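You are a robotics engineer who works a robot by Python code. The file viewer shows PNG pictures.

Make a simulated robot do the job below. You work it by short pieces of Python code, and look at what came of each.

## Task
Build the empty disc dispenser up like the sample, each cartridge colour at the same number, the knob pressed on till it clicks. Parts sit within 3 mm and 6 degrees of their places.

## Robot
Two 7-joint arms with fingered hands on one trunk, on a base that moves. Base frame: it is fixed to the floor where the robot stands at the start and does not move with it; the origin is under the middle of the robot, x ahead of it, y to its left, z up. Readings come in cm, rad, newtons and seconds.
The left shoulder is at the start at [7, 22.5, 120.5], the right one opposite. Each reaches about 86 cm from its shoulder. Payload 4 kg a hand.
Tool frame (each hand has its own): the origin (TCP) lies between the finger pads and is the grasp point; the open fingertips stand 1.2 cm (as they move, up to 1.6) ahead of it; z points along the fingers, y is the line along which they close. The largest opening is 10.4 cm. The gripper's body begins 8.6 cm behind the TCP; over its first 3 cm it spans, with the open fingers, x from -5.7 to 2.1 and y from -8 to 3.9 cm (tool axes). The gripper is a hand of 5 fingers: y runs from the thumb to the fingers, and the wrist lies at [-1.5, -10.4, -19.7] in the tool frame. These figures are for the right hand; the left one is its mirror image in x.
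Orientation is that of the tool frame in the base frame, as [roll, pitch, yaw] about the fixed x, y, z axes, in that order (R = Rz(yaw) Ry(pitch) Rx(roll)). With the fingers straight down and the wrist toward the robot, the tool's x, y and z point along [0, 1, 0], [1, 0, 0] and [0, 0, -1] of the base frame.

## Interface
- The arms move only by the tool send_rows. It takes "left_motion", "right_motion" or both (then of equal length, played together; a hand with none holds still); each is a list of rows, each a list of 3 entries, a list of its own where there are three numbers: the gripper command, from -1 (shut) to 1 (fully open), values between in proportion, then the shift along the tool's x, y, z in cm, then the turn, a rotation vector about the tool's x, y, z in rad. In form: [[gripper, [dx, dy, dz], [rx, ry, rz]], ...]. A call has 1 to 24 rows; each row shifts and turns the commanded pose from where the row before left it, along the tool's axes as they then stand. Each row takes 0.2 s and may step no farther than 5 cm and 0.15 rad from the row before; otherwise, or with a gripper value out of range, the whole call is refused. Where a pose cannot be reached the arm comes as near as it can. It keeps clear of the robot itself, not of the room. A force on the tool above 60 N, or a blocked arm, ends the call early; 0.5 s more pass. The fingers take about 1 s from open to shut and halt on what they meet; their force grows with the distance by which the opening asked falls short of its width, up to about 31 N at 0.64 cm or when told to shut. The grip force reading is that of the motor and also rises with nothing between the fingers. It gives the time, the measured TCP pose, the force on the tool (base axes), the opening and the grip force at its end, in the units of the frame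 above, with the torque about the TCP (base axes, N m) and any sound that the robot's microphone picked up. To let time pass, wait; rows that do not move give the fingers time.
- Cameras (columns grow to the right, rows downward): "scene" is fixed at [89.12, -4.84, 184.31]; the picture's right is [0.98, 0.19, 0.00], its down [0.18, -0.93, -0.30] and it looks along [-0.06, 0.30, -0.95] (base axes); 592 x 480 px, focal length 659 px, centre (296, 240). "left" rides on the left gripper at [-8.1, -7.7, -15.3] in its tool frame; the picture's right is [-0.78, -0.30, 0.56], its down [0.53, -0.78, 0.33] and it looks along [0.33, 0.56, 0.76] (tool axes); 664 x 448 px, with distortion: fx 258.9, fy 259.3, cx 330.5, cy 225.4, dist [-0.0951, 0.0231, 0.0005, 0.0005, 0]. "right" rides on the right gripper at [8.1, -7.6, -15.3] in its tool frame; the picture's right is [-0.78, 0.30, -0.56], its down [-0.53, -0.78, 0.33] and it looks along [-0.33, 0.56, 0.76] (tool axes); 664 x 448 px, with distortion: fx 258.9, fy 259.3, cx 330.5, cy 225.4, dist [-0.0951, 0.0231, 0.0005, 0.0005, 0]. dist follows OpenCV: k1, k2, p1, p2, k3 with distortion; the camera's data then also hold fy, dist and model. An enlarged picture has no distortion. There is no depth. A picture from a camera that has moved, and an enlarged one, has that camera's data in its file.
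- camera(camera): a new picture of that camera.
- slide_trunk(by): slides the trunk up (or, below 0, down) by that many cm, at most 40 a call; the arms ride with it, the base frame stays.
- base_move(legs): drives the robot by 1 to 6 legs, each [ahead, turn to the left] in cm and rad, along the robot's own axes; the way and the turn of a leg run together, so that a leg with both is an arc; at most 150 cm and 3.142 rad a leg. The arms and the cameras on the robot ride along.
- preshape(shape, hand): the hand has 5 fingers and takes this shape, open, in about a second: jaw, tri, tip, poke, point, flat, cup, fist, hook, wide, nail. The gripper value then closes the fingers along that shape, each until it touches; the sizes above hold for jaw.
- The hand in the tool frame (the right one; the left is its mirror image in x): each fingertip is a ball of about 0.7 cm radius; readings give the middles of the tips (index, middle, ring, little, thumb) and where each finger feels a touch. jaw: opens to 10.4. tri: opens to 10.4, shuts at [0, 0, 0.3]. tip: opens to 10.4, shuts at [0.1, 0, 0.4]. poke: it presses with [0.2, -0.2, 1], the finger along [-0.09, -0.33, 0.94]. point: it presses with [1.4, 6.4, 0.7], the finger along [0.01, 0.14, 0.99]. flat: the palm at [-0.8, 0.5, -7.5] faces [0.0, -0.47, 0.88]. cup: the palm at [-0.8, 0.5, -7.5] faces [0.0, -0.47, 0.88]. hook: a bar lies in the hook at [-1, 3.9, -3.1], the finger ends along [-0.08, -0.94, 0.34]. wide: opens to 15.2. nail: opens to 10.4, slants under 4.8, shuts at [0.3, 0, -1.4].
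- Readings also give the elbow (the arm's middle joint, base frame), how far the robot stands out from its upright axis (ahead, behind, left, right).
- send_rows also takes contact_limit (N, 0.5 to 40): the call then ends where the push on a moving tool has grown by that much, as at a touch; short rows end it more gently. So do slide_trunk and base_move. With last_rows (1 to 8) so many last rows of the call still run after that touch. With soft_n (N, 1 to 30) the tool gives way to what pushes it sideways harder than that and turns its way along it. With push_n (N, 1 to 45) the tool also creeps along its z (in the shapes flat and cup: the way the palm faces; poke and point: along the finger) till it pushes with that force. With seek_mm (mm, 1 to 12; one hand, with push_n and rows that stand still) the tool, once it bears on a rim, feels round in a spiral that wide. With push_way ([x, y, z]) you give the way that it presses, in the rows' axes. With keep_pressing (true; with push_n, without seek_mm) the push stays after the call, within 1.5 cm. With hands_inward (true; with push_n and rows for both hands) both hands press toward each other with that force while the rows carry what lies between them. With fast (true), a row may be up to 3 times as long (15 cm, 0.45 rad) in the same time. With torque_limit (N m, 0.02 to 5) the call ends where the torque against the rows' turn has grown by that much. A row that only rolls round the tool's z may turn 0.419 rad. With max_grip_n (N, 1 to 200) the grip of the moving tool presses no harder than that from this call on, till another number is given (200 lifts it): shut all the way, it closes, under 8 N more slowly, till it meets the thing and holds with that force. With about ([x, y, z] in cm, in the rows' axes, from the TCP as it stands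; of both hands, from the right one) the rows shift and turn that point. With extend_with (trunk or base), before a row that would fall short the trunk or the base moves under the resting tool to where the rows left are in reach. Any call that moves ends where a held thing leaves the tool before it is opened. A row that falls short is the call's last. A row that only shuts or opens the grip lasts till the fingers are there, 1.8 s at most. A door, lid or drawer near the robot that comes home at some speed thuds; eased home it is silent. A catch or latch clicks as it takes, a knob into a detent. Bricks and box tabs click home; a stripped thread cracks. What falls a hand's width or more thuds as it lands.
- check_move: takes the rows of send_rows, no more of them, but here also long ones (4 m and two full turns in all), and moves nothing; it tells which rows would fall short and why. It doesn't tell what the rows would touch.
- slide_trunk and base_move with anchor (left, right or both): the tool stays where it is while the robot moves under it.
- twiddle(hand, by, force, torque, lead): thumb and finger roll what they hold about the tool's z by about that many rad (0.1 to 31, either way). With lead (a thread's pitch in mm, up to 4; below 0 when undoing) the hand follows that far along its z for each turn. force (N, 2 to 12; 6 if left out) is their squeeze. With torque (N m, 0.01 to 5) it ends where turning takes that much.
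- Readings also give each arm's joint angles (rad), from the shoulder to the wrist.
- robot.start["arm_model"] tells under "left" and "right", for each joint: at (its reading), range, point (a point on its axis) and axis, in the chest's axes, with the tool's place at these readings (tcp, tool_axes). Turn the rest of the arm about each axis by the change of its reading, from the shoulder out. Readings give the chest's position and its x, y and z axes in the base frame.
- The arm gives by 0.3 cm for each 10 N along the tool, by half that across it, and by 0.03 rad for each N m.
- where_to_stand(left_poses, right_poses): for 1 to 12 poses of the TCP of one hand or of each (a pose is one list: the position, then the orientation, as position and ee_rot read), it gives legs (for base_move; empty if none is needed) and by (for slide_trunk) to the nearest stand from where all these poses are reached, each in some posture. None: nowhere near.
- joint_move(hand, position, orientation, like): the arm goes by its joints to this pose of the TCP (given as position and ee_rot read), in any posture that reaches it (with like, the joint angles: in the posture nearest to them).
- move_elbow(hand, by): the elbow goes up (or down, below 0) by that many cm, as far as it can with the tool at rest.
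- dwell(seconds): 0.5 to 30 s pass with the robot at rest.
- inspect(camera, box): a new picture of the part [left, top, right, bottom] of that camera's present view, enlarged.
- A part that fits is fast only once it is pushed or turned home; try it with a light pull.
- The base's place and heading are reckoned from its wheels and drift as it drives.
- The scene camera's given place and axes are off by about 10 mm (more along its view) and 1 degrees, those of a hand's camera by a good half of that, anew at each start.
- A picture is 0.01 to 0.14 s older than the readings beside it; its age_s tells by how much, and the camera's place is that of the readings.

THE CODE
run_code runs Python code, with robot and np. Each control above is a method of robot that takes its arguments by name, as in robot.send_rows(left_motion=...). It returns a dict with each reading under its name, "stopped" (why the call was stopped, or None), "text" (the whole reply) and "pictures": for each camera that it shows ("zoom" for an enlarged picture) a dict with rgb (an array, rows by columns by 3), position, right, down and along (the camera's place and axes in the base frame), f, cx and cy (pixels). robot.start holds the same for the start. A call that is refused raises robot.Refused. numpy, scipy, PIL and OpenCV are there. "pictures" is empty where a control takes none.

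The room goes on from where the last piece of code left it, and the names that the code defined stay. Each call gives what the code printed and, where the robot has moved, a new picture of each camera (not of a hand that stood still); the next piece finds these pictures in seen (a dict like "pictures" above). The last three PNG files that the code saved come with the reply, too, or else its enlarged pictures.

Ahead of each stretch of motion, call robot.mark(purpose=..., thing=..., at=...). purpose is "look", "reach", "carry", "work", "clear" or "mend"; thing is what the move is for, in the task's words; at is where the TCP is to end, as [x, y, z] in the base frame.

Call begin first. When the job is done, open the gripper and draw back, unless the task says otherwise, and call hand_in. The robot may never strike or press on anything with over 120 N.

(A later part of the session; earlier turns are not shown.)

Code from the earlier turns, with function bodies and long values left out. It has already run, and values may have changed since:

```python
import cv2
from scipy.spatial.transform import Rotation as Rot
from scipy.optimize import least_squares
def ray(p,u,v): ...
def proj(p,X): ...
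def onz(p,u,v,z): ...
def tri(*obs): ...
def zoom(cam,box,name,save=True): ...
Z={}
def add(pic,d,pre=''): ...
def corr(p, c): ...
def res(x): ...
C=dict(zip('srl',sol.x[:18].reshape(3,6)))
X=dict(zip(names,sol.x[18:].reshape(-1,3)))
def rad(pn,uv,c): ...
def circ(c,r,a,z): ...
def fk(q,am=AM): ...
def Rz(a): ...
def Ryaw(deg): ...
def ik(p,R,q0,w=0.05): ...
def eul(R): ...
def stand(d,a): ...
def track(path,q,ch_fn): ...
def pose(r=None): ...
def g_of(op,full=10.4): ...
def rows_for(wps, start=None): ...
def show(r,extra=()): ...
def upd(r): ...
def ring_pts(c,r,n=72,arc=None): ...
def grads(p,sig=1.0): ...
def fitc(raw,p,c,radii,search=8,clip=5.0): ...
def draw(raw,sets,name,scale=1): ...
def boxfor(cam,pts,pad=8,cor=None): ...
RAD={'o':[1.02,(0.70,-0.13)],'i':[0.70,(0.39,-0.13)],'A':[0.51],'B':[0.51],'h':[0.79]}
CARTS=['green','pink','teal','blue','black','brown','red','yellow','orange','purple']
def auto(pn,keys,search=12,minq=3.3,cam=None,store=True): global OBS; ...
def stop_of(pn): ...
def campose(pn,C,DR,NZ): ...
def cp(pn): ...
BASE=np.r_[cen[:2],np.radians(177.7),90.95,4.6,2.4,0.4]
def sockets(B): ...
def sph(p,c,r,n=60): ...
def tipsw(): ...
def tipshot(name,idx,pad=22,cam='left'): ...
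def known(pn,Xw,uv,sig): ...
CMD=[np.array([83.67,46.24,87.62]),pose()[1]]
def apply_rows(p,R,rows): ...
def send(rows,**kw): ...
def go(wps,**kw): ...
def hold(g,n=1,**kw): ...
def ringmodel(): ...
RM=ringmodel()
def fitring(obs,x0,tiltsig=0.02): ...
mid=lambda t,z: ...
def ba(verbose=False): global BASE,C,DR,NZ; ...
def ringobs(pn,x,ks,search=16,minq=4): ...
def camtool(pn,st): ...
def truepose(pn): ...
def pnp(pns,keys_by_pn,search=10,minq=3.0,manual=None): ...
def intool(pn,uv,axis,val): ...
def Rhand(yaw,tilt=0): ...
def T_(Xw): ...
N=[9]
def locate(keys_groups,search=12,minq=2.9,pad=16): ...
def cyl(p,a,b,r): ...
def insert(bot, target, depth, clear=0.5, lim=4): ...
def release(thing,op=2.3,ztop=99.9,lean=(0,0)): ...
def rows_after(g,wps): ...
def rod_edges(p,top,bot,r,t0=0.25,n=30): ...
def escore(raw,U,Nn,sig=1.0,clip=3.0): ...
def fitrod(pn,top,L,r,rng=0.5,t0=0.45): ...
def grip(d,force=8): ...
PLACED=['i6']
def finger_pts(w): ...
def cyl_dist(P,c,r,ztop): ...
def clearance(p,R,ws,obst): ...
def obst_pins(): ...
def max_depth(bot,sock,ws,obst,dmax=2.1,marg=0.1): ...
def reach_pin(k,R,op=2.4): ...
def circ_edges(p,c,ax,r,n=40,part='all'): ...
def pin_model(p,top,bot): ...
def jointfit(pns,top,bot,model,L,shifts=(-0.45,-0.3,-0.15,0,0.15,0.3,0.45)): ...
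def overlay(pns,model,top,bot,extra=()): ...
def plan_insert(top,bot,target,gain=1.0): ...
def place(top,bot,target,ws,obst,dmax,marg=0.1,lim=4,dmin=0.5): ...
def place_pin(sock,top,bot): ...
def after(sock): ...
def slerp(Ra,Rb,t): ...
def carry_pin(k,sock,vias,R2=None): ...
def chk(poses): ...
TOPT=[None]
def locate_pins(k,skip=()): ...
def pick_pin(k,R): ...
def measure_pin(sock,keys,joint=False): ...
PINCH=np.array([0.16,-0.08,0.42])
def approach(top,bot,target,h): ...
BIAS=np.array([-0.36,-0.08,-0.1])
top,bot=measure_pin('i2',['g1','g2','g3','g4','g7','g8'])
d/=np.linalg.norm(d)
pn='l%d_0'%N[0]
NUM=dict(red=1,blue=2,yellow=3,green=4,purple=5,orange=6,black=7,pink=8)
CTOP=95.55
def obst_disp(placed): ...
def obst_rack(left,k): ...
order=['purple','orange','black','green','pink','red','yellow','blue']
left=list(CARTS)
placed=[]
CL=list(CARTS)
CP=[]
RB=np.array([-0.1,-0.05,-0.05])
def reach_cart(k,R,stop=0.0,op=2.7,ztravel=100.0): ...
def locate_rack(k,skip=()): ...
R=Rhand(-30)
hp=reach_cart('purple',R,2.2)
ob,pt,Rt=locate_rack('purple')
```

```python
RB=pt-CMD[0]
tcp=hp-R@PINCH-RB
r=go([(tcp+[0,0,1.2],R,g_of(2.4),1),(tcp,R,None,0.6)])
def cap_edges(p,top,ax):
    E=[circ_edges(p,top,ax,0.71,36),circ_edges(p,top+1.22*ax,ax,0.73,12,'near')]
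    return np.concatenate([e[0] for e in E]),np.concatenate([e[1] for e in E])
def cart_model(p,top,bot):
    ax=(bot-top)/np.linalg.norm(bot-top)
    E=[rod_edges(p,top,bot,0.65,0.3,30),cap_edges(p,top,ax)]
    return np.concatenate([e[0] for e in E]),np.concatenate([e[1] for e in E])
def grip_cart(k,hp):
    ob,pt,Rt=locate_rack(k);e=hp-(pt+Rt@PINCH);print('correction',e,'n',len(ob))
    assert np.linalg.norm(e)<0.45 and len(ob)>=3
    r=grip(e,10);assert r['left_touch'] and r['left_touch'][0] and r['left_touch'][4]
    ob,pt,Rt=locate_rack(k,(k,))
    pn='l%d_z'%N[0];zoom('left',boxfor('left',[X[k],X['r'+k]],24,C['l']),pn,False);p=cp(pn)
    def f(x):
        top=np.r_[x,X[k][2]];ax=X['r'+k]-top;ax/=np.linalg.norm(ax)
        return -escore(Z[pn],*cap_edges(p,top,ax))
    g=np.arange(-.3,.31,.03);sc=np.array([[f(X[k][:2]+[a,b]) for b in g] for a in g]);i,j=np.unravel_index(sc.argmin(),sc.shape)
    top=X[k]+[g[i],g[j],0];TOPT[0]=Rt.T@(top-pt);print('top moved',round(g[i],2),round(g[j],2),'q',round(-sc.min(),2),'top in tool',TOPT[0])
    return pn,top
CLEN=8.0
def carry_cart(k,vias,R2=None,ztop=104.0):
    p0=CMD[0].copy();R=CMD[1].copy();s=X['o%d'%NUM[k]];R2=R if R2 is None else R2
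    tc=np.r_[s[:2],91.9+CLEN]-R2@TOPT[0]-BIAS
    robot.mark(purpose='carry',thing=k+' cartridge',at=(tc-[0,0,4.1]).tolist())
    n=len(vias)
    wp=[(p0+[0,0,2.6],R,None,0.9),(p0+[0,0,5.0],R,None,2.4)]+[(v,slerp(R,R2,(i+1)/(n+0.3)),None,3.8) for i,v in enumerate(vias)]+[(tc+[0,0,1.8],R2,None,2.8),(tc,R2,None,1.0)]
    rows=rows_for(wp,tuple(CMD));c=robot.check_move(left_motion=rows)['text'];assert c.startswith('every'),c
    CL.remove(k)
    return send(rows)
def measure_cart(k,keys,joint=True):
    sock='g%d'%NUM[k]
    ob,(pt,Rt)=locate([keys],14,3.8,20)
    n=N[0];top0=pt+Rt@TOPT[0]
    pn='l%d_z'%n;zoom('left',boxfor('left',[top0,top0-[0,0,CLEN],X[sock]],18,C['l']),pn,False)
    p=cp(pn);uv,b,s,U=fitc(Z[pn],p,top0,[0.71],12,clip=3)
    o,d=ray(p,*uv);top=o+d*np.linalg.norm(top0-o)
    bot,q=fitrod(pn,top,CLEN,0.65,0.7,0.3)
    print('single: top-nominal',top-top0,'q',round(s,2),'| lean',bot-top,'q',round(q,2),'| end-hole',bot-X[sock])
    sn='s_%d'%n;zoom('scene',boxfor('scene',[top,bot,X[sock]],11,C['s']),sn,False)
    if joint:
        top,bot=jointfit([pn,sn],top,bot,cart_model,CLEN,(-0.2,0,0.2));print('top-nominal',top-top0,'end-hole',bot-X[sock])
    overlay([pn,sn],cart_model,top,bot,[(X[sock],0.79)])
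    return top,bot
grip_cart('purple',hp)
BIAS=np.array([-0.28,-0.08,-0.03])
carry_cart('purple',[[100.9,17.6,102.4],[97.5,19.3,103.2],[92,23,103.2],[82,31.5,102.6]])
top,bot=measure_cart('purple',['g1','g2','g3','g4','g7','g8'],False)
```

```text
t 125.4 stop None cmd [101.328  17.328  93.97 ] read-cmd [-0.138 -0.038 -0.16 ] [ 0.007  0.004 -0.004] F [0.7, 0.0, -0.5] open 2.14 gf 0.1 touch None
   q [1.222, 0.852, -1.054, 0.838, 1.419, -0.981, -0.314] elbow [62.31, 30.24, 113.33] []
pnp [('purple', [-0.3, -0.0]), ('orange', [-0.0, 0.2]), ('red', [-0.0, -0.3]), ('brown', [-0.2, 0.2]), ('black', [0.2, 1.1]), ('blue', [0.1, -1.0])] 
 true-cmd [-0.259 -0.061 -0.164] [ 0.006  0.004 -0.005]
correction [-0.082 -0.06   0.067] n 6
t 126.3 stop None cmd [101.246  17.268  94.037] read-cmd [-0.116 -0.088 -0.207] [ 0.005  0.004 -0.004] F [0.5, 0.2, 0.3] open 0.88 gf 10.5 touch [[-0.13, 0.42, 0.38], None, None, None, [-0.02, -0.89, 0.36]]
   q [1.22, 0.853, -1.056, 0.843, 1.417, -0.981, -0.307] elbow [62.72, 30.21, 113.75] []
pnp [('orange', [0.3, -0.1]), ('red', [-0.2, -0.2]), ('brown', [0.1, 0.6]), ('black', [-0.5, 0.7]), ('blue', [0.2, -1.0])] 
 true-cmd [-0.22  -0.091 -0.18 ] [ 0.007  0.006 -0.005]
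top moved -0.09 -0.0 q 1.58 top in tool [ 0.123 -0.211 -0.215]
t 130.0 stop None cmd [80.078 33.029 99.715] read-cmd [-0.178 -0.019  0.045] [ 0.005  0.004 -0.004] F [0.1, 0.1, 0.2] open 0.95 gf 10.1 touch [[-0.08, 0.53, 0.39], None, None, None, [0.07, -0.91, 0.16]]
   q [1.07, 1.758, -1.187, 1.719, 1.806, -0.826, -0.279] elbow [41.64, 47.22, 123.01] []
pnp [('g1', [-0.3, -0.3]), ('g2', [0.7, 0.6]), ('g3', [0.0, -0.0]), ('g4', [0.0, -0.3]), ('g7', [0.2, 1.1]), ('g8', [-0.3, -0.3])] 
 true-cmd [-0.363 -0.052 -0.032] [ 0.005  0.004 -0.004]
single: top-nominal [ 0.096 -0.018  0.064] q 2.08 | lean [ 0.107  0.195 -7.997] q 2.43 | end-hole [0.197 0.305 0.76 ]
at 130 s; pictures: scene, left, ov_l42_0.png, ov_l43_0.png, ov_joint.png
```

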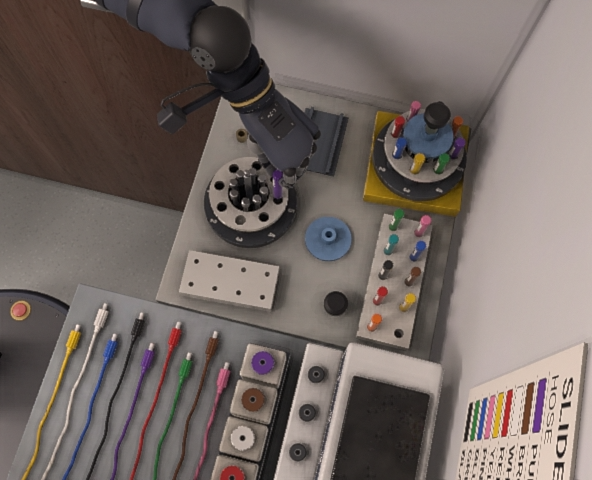

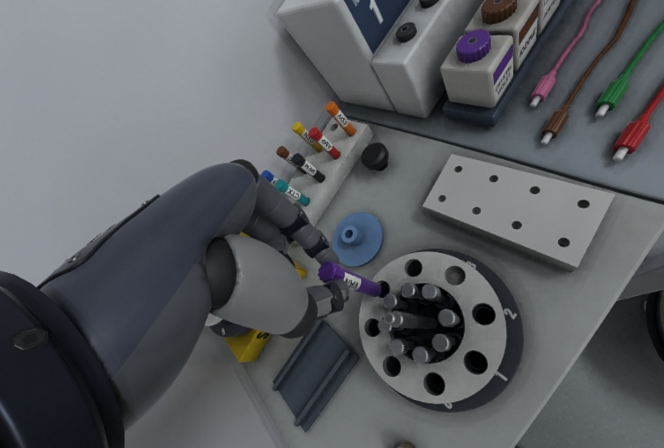

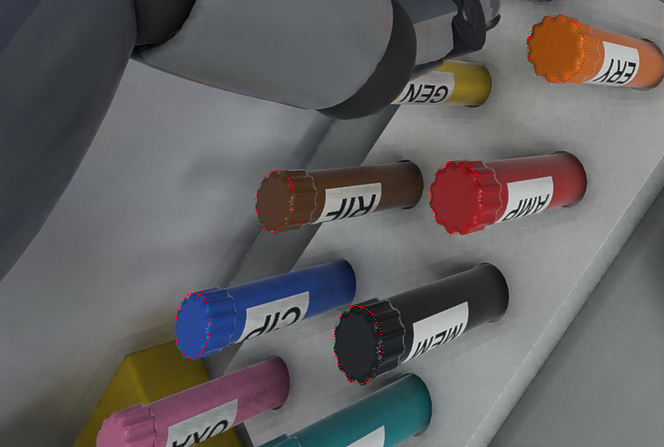

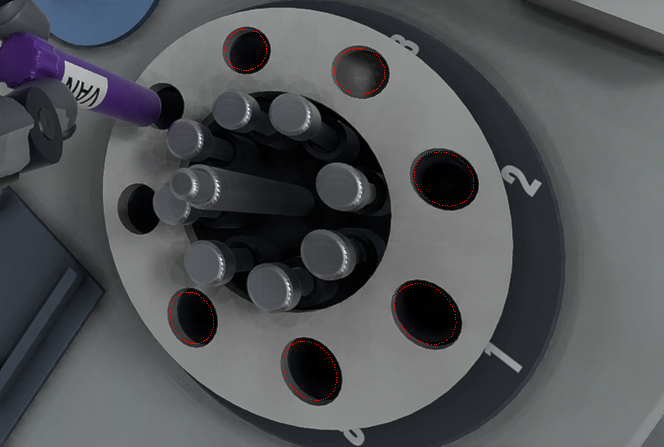

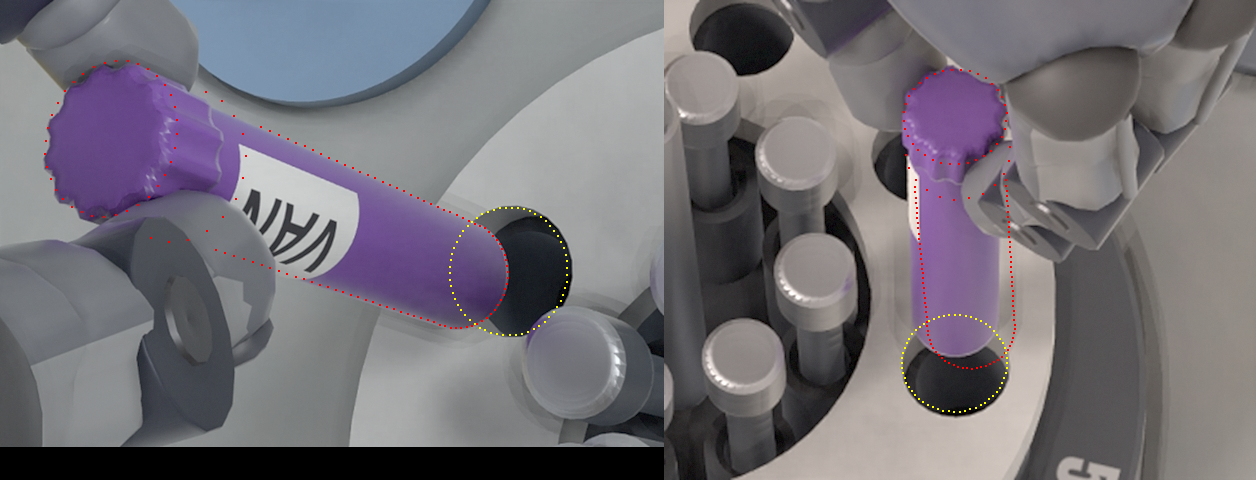

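```python
pns=['l43_z','s_43']
uvb=proj(cp(pns[0]),bot)[0];b2,e=tri((cp(pns[0]),*uvb),(cp(pns[1]),291.5,314));print(b2,e,np.linalg.norm(top-b2))
def cap_edges(p,top,ax):
    E=[circ_edges(p,top,ax,0.71,36),circ_edges(p,top+1.0*ax,ax,0.73,12,'near')]
    return np.concatenate([e[0] for e in E]),np.concatenate([e[1] for e in E])
for L_ in(7.5,7.6,7.7): t_,b_=jointfit(pns,top,b2,cart_model,L_,(0,))
CLEN=7.6
top,bot=jointfit(pns,top,b2,cart_model,CLEN,(-.1,0,.1));overlay(pns,cart_model,top,bot,[(X['g5'],0.79)]);print(bot-X['g5'],bot-X['o5'])
```

```text
[79.568 33.307 92.494] [0.01, 0.01] 7.471934266766912
joint [np.float64(2.22), np.float64(2.46)] top [79.65  33.184 99.954] lean [-0.074  0.127 -7.499]
joint [np.float64(2.17), np.float64(2.45)] top [ 79.645  33.185 100.054] lean [-0.071  0.124 -7.599]
joint [np.float64(1.82), np.float64(2.44)] top [ 79.681  33.189 100.029] lean [-0.116  0.129 -7.698]
joint [np.float64(2.17), np.float64(2.45)] top [ 79.648  33.183 100.056] lean [-0.074  0.127 -7.599]
[-0.028  0.249  1.251] [-0.103  0.149  2.106]
at 130 s; pictures: ov_joint.png
```

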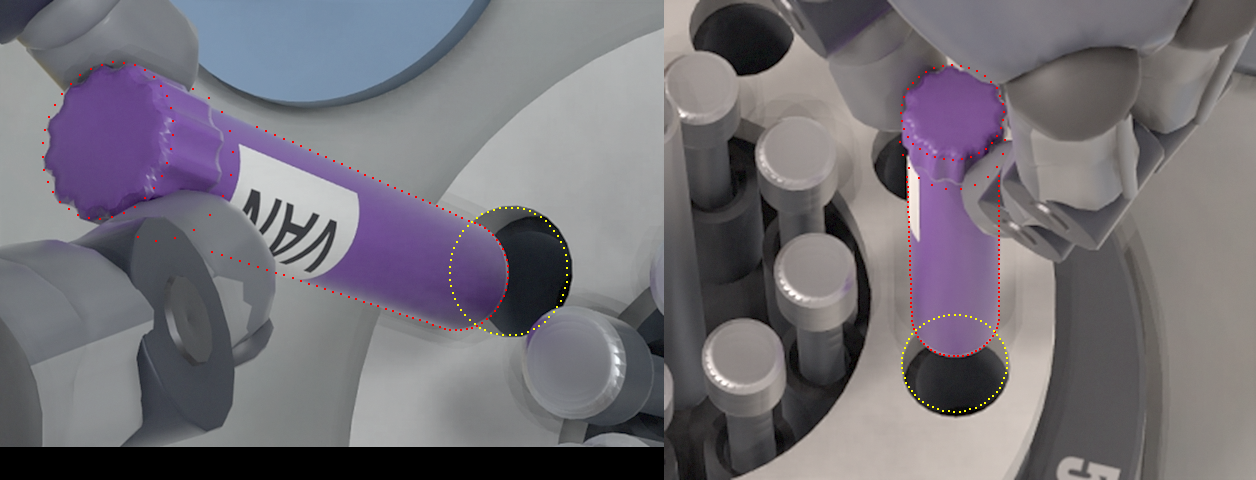

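```python
CLEN=7.5;CTOP=95.05
def cap_edges(p,top,ax):
    E=[circ_edges(p,top,ax,0.71,36),circ_edges(p,top+0.85*ax,ax,0.73,12,'near')]
    return np.concatenate([e[0] for e in E]),np.concatenate([e[1] for e in E])
RX=np.r_[BASE[:2]+[-0.075,-0.1],91.2,0,0,0]
def set_ring(x):
    global RX;RX=x;R=Rot.from_rotvec(x[3:]).as_matrix()
    for k in range(1,9): X['g%d'%k]=x[:3]+R@RM[k]
def ring_scene(ks):
    zoom('scene',[205,150,300,235],'s_r',False);p=cp('s_r');ob=[]
    for k in ks:
        uv,b,s,U=fitc(Z['s_r'],p,X['g%d'%k],[0.79],7)
        if s>4.6: ob.append((k,uv))
    def f(y): return np.concatenate([proj(p,np.r_[y[:2],91.2]+Rz(y[2])@RM[k])[0]-uv for k,uv in ob])
    s=least_squares(f,np.r_[RX[:2],RX[5]],loss='soft_l1')
    print('ring-base',s.x[:2]-BASE[:2],'deg',round(np.degrees(s.x[2])+178.05-np.degrees(BASE[2]),2),[k for k,_ in ob],'res',np.abs(s.fun).max().round(1))
    if len(ob)>=3: set_ring(np.r_[s.x[:2],91.2,0,0,s.x[2]])
ring_scene([1,2,3,4,8])
top,bot=jointfit(pns,top,b2,cart_model,CLEN,(0,))
def aim(k): return np.r_[0.65*X['g%d'%NUM[k]][:2]+0.35*X['o%d'%NUM[k]][:2],91.2]
r=approach(top,bot,aim('purple'),0.35)
top,bot=measure_cart('purple',['g1','g2','g3','g4','g7','g8'])
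print('end-aim',bot-aim('purple'))
```

```text
ring-base [-0.071 -0.105] deg -0.11 [1, 2, 3, 4, 8] res 1.0
joint [np.float64(2.23), np.float64(2.47)] top [79.681 33.214 99.982] lean [-0.113  0.089 -7.499]
t 130.8 stop None cmd [80.028 32.899 98.787] read-cmd [-0.158 -0.049 -0.027] [ 0.006  0.001 -0.005] F [0.1, -0.7, -0.1] open 0.95 gf 9.7 touch [[-0.07, 0.47, 0.42], None, None, None, [0.02, -0.95, 0.28]]
   q [1.061, 1.766, -1.218, 1.726, 1.824, -0.766, -0.298] elbow [41.82, 47.37, 123.56] []
pnp [('g1', [0.1, -0.1]), ('g2', [-0.0, -0.0]), ('g3', [-0.2, -0.2]), ('g4', [-0.2, 0.0]), ('g7', [0.1, 0.3]), ('g8', [0.1, 0.3])] 
 true-cmd [-0.341  0.016 -0.024] [ 0.006  0.001 -0.003]
single: top-nominal [ 0.097 -0.017  0.067] q 2.1 | lean [ 0.01   0.066 -7.5  ] q 2.41 | end-hole [0.071 0.13  0.343]
joint [np.float64(2.28), np.float64(2.5)] top [79.651 33.132 99.077] lean [ 0.002  0.04  -7.5  ]
top-nominal [0.086 0.003 0.102] end-hole [0.053 0.124 0.377]
end-aim [0.026 0.085 0.377]
at 131 s; pictures: scene, left, ov_l44_0.png, ov_joint.png
```

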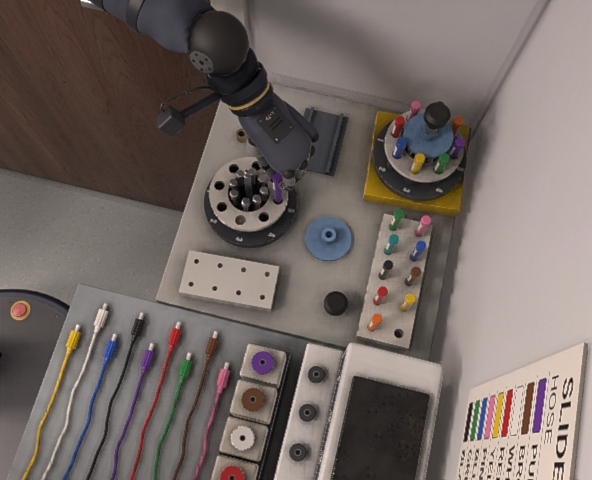

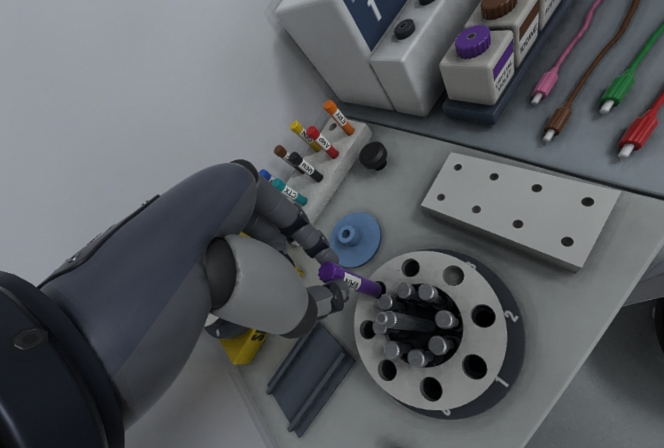

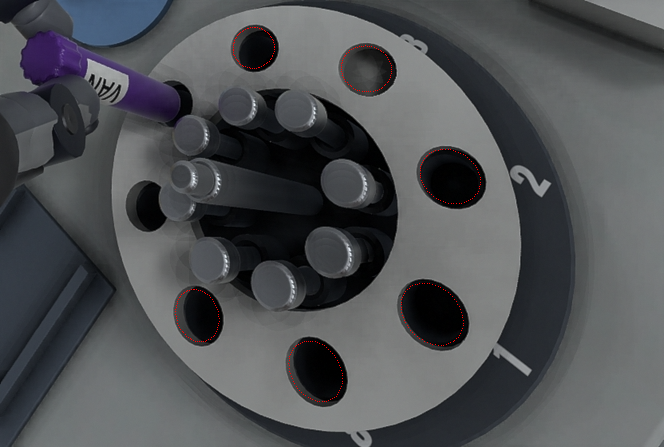

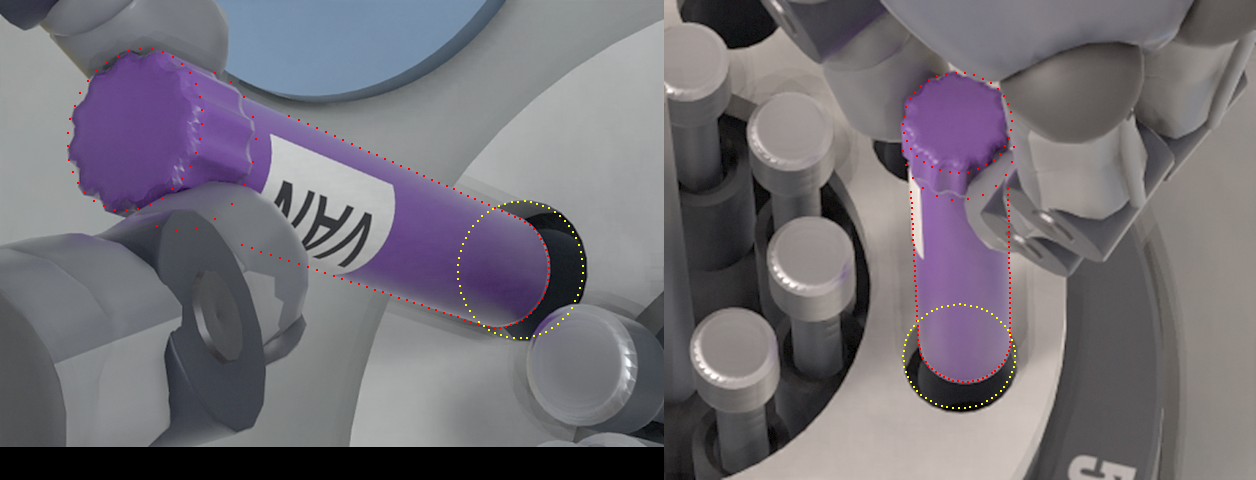

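```python
def place_cart(k,top,bot):
    a=aim(k);ptn,Rtn,pc,Rc,h=plan_insert(top,bot,a)
    sh=np.r_[X['o%d'%NUM[k]][:2]-a[:2],0]
    for d in np.arange(3.5,1.9,-0.05):
        c=clearance(ptn+sh-[0,0,d],Rtn,(1.5,2.0,2.6),obst_disp(CP))
        if c[0]>=0.12: break
    print('depth',round(d,2),c)
    return go([(pc+[0,0,0.5*h],Rc,None,0.4),(pc-[0,0,0.4],Rc,None,0.35),(pc+sh-[0,0,1.2],Rc,None,0.4),(pc+sh-[0,0,d],Rc,None,0.5)],contact_limit=4)
r=place_cart('purple',top,bot);after('o5')
```

```text
depth 3.5 (0.3, 'i5')
t 133.4 stop None cmd [80.054 32.927 94.911] read-cmd [-0.184 -0.127 -0.041] [ 0.003 -0.001 -0.006] F [-0.8, 0.3, 0.8] open 0.87 gf 9.4 touch [[-0.11, 0.5, 0.46], None, None, None, [-0.01, -0.95, 0.3]]
   q [1.018, 1.742, -1.293, 1.709, 1.845, -0.649, -0.339] elbow [42.59, 47.07, 122.72] []
at 133 s; pictures: scene, left, after.png
```

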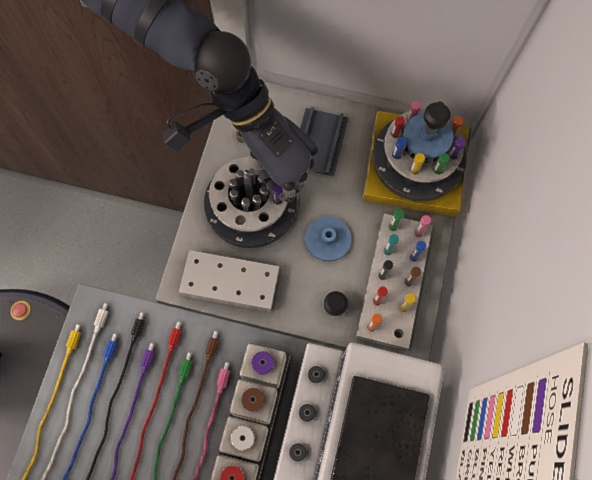

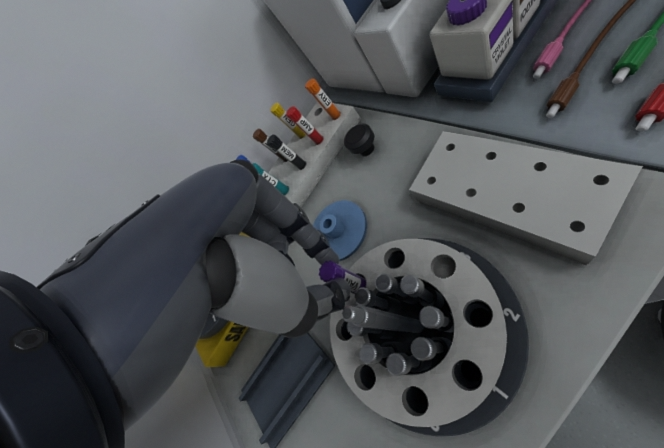

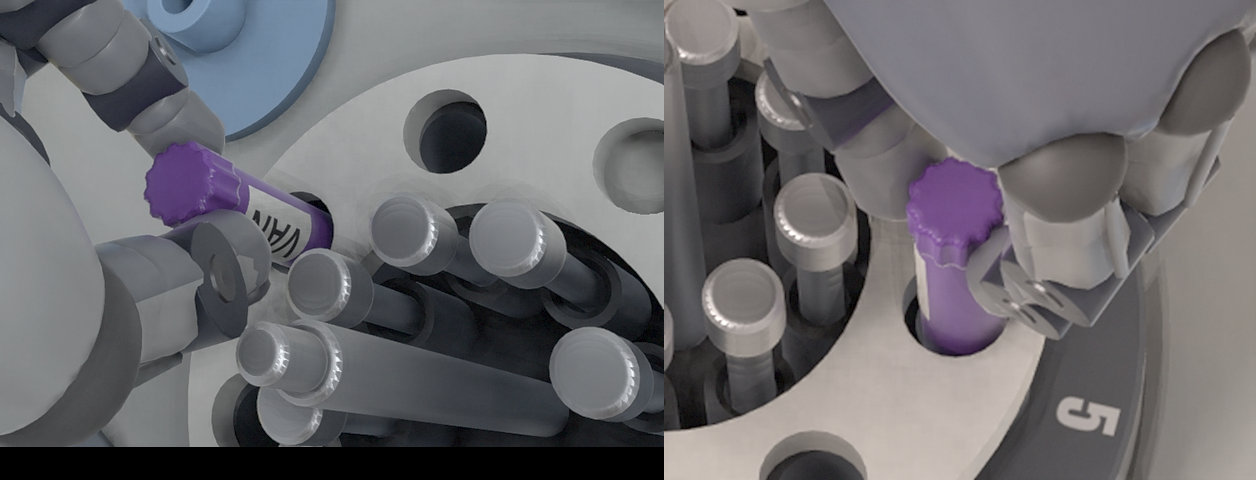

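```python
RB=np.array([-0.25,-0.08,-0.15]);BIAS=np.array([-0.33,-0.03,-0.03])
r=release('purple cartridge',2.6,98.8,(0.6,-0.3));CP.append(5)
hp=reach_cart('orange',Rhand(-20),op=2.6,ztravel=99.2)
grip_cart('orange',hp)
ring_scene([1,2,3,4,7,8,6])
carry_cart('orange',[[96.3,17.8,101.3],[93,21,102.6],[86,30,103.0],[80.8,35.8,102.6]])
top,bot=measure_cart('orange',['g1','g2','g3','g4','g7','g8']);print('end-aim',bot-aim('orange'))
```

```text
t 135.3 stop None cmd [80.654 32.627 98.8  ] read-cmd [-0.134 -0.217  0.03 ] [ 0.005  0.    -0.006] F [0.3, -0.4, -0.1] open 2.59 gf 0.0 touch None
   q [1.047, 1.745, -1.203, 1.714, 1.82, -0.764, -0.29] elbow [42.02, 47.06, 123.2] []
pick clearance (2.41, 'red')
t 137.7 stop None cmd [97.256 17.436 94.029] read-cmd [-0.036  0.174 -0.149] [-0.001  0.007 -0.008] F [1.1, 0.4, 0.6] open 2.62 gf 0.1 touch None
   q [1.171, 1.031, -1.14, 1.21, 1.262, -0.941, 0.155] elbow [59.47, 35.35, 113.87] []
pnp [('orange', [-0.2, -0.1]), ('rpurple', [0.5, 0.0]), ('black', [-0.5, 1.5]), ('teal', [0.3, -0.2]), ('blue', [-0.1, -0.4])] 
 true-cmd [-0.245  0.123 -0.241] [ 0.001  0.005 -0.007]
correction [-0.004 -0.203  0.091] n 5
t 138.6 stop None cmd [97.252 17.233 94.12 ] read-cmd [-0.052  0.017 -0.22 ] [-0.001  0.005 -0.008] F [0.6, 0.5, 1.4] open 0.57 gf 6.7 touch [[-0.1, 0.45, 0.54], None, None, None, [0.03, -0.91, 0.4]]
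   q [1.173, 1.03, -1.14, 1.215, 1.257, -0.942, 0.164] elbow [59.46, 35.01, 113.92] []
pnp [('black', [-0.6, 1.4]), ('teal', [0.1, -0.5]), ('blue', [-0.1, -0.2]), ('green', [0.5, -0.0])] 
 true-cmd [-0.295  0.038 -0.172] [-0.002  0.005 -0.007]
top moved -0.15 0.03 q 1.99 top in tool [ 0.232 -0.217 -0.131]
ring-base [-0.054 -0.124] deg -0.35 [1, 2, 3, 4] res 0.2
t 142.5 stop None cmd [78.905 36.195 99.299] read-cmd [-0.095 -0.025 -0.109] [-0.001  0.005 -0.008] F [-0.3, -0.4, -1.6] open 0.85 gf 4.4 touch [[-0.03, 0.54, 0.41], None, None, None, [-0.03, -0.92, 0.32]]
   q [1.126, 1.827, -1.281, 1.752, 1.719, -0.771, -0.105] elbow [39.75, 47.59, 123.59] []
pnp [('g1', [-0.1, -0.1]), ('g2', [0.0, 0.6]), ('g3', [0.2, -0.1]), ('g4', [0.4, -0.2]), ('g7', [-0.2, 0.1]), ('g8', [-0.3, 0.0])] 
 true-cmd [-0.254 -0.194 -0.039] [ 0.     0.005 -0.006]
single: top-nominal [ 0.049 -0.02   0.025] q 2.25 | lean [-0.096  0.176 -7.497] q 2.62 | end-hole [0.07  0.141 0.719]
joint [np.float64(2.4), np.float64(2.62)] top [78.589 36.35  99.394] lean [-0.121  0.078 -7.499]
top-nominal [0.06  0.055 0.003] end-hole [0.056 0.119 0.695]
end-aim [0.042 0.067 0.695]
at 142 s; pictures: scene, left, ov_l46_0.png, ov_l47_0.png, ov_joint.png
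```

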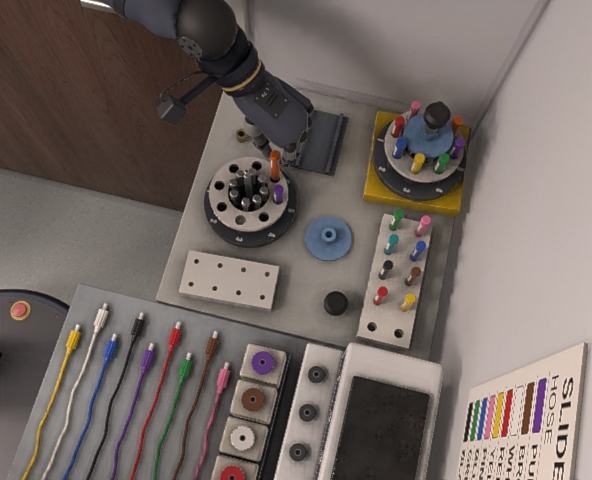

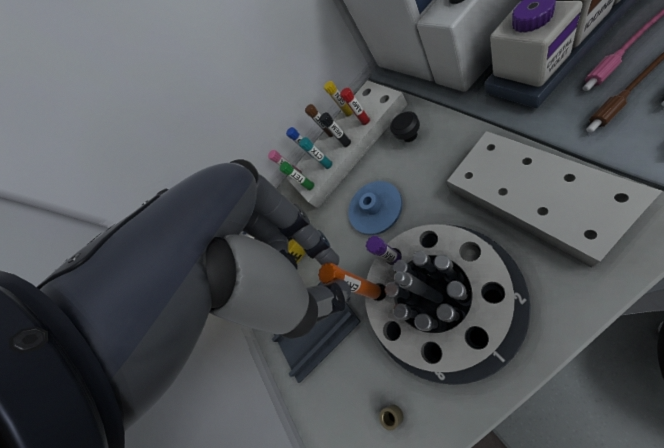

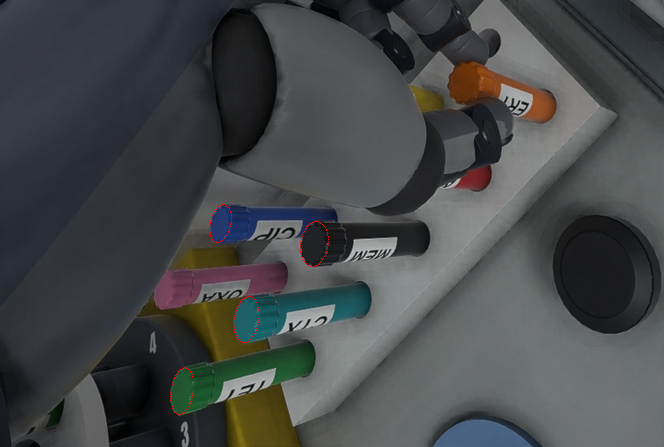

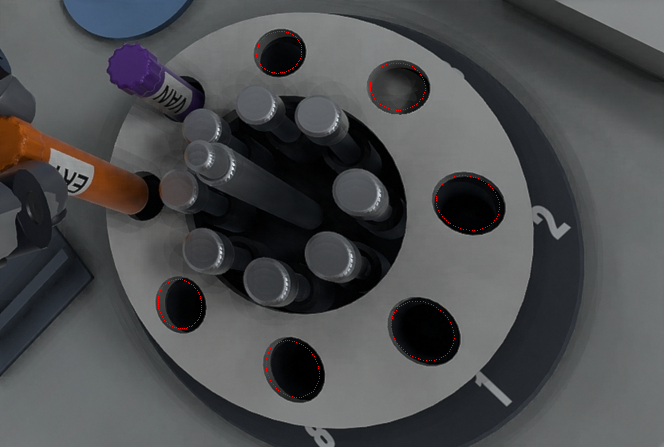

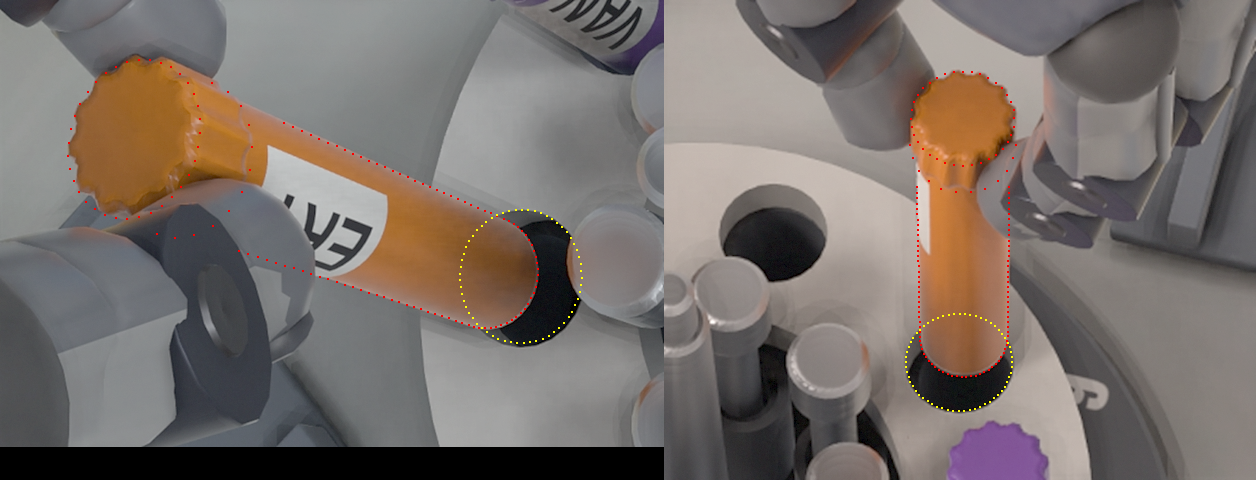

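```python
def capshift(ref):
    box=[305,245,385,305]
    a=robot.inspect(camera='left',box=box)['pictures']['zoom']['rgb'].astype(np.float32)
    if ref is None: return a
    sl=(slice(150,290),slice(110,290))
    res=cv2.matchTemplate(a,ref[sl],cv2.TM_CCOEFF_NORMED);_,m,_,loc=cv2.minMaxLoc(res)
    return np.array(loc)-[110,150],m
def finish_cart(k,top,bot):
    ref=capshift(None);r=place_cart(k,top,bot);sh,m=capshift(ref);print('cap shift px',sh,round(m,2))
    after('o%d'%NUM[k])
    ok=r['stopped'] is None and np.linalg.norm(sh)<14 and np.linalg.norm(r['left_wrist_force'])<3.5
    return ok
def free_holes(excl): return ['g%d'%j for j in range(1,9) if j not in CP and j!=excl]
def next_cart(prev,k,yaw,vias,lean=(0.5,-0.3),ztop=99.7):
    release(prev+' cartridge',2.6,ztop,lean);CP.append(NUM[prev])
    hp=reach_cart(k,Rhand(yaw),op=2.6,ztravel=ztop+0.1)
    grip_cart(k,hp)
    ring_scene([j for j in range(1,9) if j not in CP])
    carry_cart(k,vias)
    top,bot=measure_cart(k,free_holes(NUM[k])+KEYX);print('end-aim',bot-aim(k));return top,bot
KEYX=[]
RB=np.array([-0.26,-0.02,-0.17]);BIAS=np.array([-0.3,-0.08,-0.03])
if finish_cart('orange',top,bot):
    top,bot=next_cart('orange','yellow',-30,[[101.2,21.3,102.4],[97.5,22,103.0],[90,24,103.0],[78,27.6,102.6]],ztop=98.8)
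```

```text
depth 3.5 (0.88, 'c5')
t 145.3 stop None cmd [78.769 36.301 95.11 ] read-cmd [-0.169 -0.021 -0.03 ] [ 0.004  0.002 -0.007] F [-1.2, 1.0, 0.5] open 0.52 gf 4.3 touch [[-0.06, 0.5, 0.48], None, None, None, [-0.03, -0.96, 0.43]]
   q [1.084, 1.819, -1.381, 1.749, 1.717, -0.613, -0.126] elbow [39.91, 47.38, 123.86] []
cap shift px [6 3] 0.86
t 147.2 stop None cmd [79.269 36.001 98.8  ] read-cmd [-0.049  0.039 -0.02 ] [ 0.004  0.002 -0.007] F [-0.4, 0.4, 0.0] open 2.54 gf 0.1 touch None
   q [1.108, 1.826, -1.286, 1.751, 1.723, -0.731, -0.11] elbow [39.35, 47.75, 123.88] []
pick clearance (0.66, 'red')
t 150.1 stop None cmd [101.389  21.231  94.043] read-cmd [-0.259 -0.331 -0.223] [ 0.003  0.007 -0.   ] F [0.2, 0.3, -0.9] open 2.54 gf 0.1 touch None
   q [1.26, 0.899, -1.138, 0.78, 1.545, -0.967, -0.41] elbow [62.22, 31.44, 114.62] []
pnp [('yellow', [-0.6, 0.7]), ('rpurple', [0.2, 0.3]), ('red', [0.1, -0.1]), ('rorange', [0.7, 0.2]), ('black', [-0.1, -0.2]), ('blue', [-0.5, -0.1]), ('teal', [0.0, -0.2])] 
 true-cmd [-0.365 -0.258 -0.219] [ 0.006  0.009 -0.001]
correction [0.108 0.235 0.048] n 7
t 150.9 stop None cmd [101.497  21.466  94.091] read-cmd [-0.197 -0.186 -0.181] [ 0.003  0.007 -0.   ] F [-0.5, -0.6, 1.3] open 0.36 gf 7.4 touch [[-0.13, 0.55, 0.54], None, None, None, [-0.09, -0.69, 0.43]]
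   q [1.264, 0.894, -1.134, 0.763, 1.548, -0.97, -0.426] elbow [62.27, 31.43, 114.48] []
pnp [('rpurple', [0.2, 0.3]), ('red', [0.0, 0.3]), ('rorange', [0.5, 0.1]), ('black', [-0.4, -0.0]), ('blue', [-0.2, -0.2]), ('teal', [0.3, -0.2]), ('pink', [-0.3, 0.1])] 
 true-cmd [-0.368 -0.153 -0.214] [ 0.005  0.009 -0.   ]
top moved -0.06 -0.03 q 2.12 top in tool [ 0.015 -0.068 -0.196]
ring-base [-0.062 -0.112] deg -0.22 [1, 2, 3, 4] res 0.4
t 155.0 stop None cmd [75.267 28.77  99.234] read-cmd [-0.237  0.01   0.006] [ 0.003  0.007 -0.   ] F [0.3, 0.1, -0.1] open 0.94 gf 10.0 touch [[-0.1, 0.59, 0.41], None, None, None, [-0.19, -0.8, 0.22]]
   q [1.197, 1.845, -1.321, 1.981, 1.642, -0.794, -0.042] elbow [39.01, 48.12, 123.59] []
pnp [('g1', [0.1, -0.1]), ('g2', [0.1, -0.1]), ('g7', [-0.0, 0.2]), ('g8', [-0.2, 0.1])] 
 true-cmd [-0.382 -0.113 -0.007] [0.006 0.009 0.001]
single: top-nominal [ 0.043 -0.041  0.022] q 2.54 | lean [-0.126  0.145 -7.498] q 2.7 | end-hole [-0.084  0.177  0.748]
joint [np.float64(2.51), np.float64(2.47)] top [74.806 28.646 99.545] lean [-0.094  0.147 -7.498]
top-nominal [-0.03  -0.057  0.121] end-hole [-0.124  0.161  0.847]
end-aim [-0.152  0.124  0.847]
at 155 s; pictures: scene, left, ov_l49_0.png, ov_l50_0.png, ov_joint.png
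```

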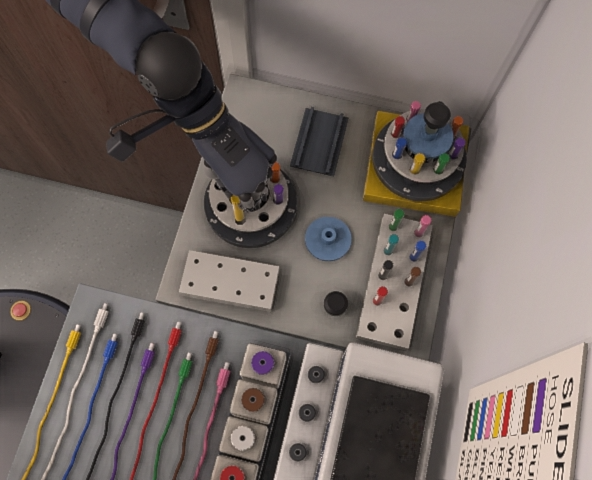

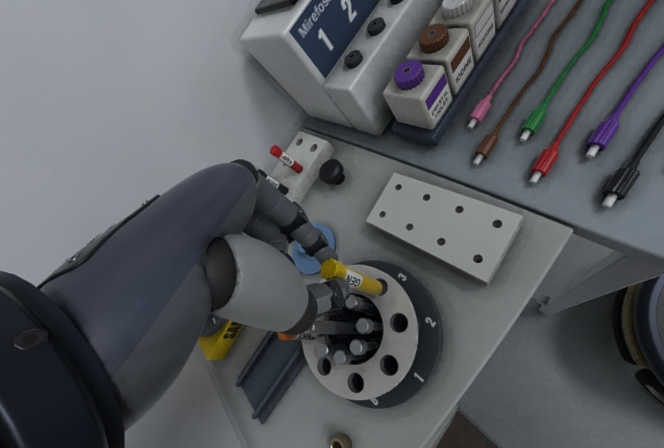

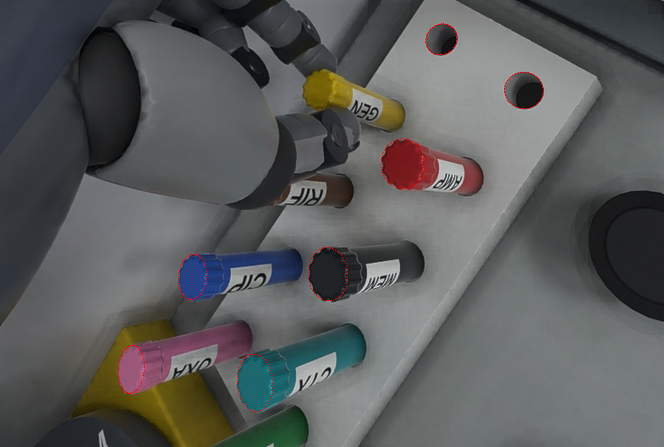

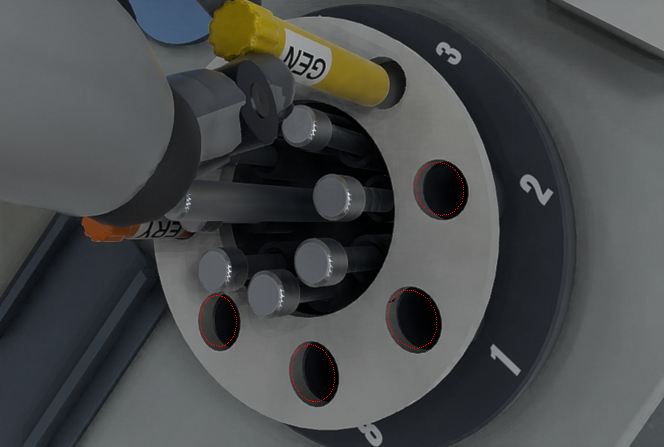

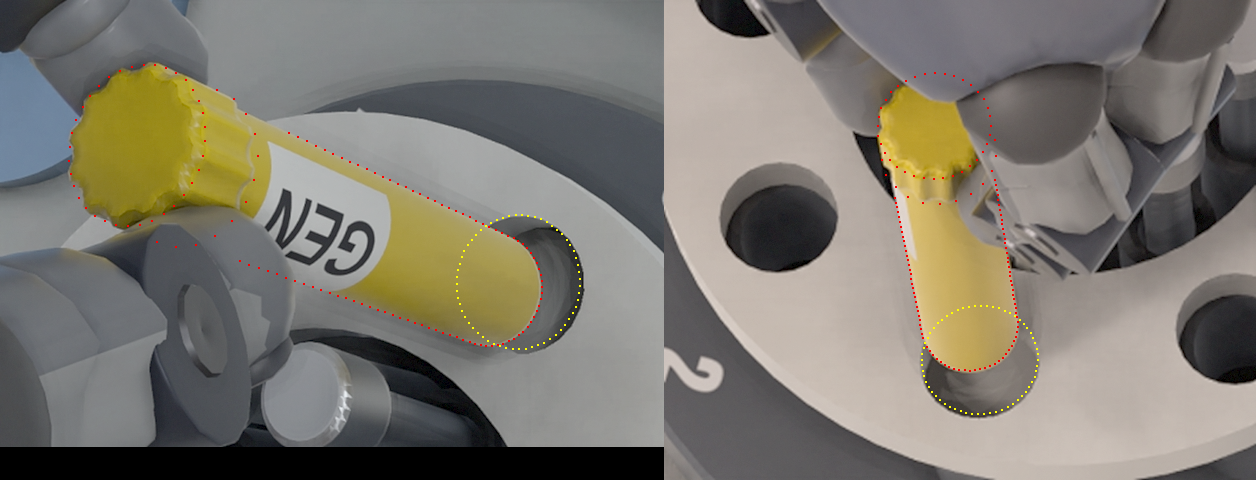

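```python
zoom('scene',[402,156,446,184],'c1');zoom('scene',[226,206,256,228],'c2');zoom('left',[362,268,402,304],'c3')
```

```text
at 155 s; pictures: c1.png, c2.png, c3.png
```

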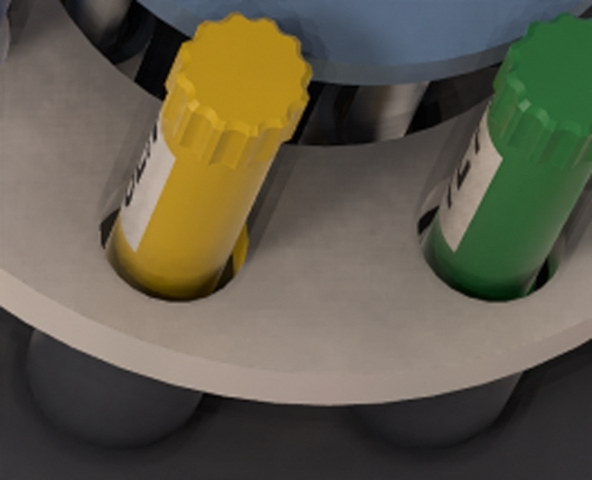

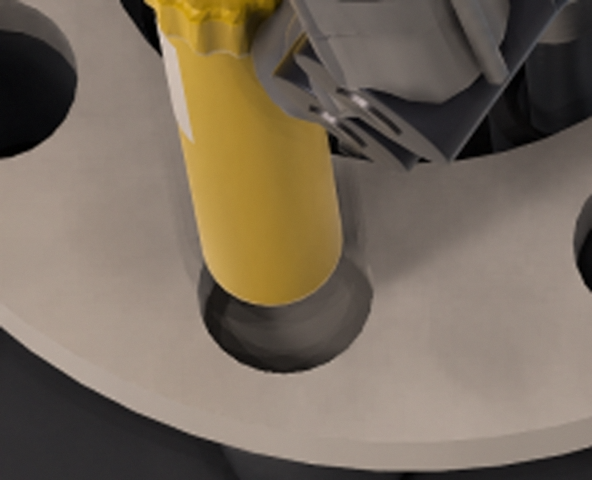

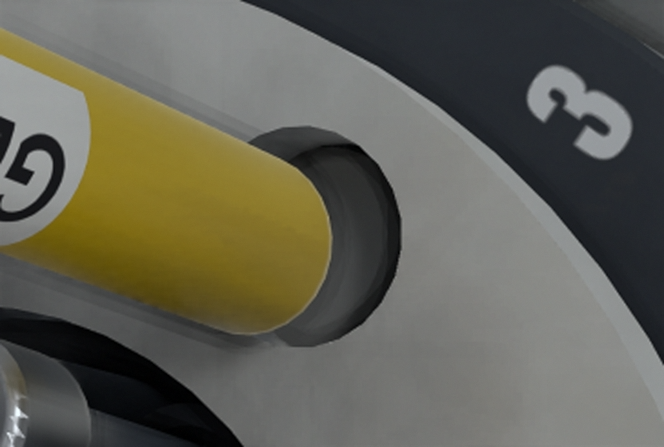

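```python
r=approach(top,bot,aim('yellow'),0.35)
top,bot=measure_cart('yellow',free_holes(3));print('end-aim',bot-aim('yellow'))
ok=finish_cart('yellow',top,bot);print(ok)
```

```text
t 155.6 stop None cmd [75.33  28.786 98.741] read-cmd [-0.24  -0.066  0.189] [0.002 0.001 0.001] F [-0.2, 0.0, 0.3] open 0.94 gf 10.3 touch [[-0.1, 0.6, 0.37], None, None, None, [-0.2, -0.82, 0.32]]
   q [1.196, 1.854, -1.347, 1.981, 1.658, -0.742, -0.063] elbow [38.65, 47.94, 123.44] []
pnp [('g1', [-0.0, -0.0]), ('g2', [0.0, -0.2]), ('g7', [-0.1, 0.2]), ('g8', [-0.0, 0.0])] 
 true-cmd [-0.369 -0.124  0.075] [0.004 0.002 0.001]
single: top-nominal [ 0.041 -0.057  0.02 ] q 2.57 | lean [ 0.023  0.016 -7.5  ] q 2.67 | end-hole [0.136 0.04  0.33 ]
joint [np.float64(2.5), np.float64(2.49)] top [74.895 28.66  99.122] lean [ 0.052  0.001 -7.5  ]
top-nominal [-0.013 -0.053  0.112] end-hole [0.111 0.029 0.422]
end-aim [ 0.083 -0.008  0.422]
depth 3.5 (0.84, 'i2')
t 158.2 stop None cmd [75.349 28.864 94.818] read-cmd [-0.109  0.106  0.042] [ 0.003  0.003 -0.   ] F [-1.0, 0.4, 0.9] open 1.06 gf 4.5 touch [[-0.14, 0.65, 0.42], None, None, None, [-0.22, -0.8, 0.31]]
   q [1.143, 1.824, -1.426, 1.951, 1.628, -0.625, -0.072] elbow [39.74, 47.77, 123.16] []
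cap shift px [-1  5] 0.76
True
at 158 s; pictures: scene, left, ov_l51_0.png, ov_joint.png, after.png
```

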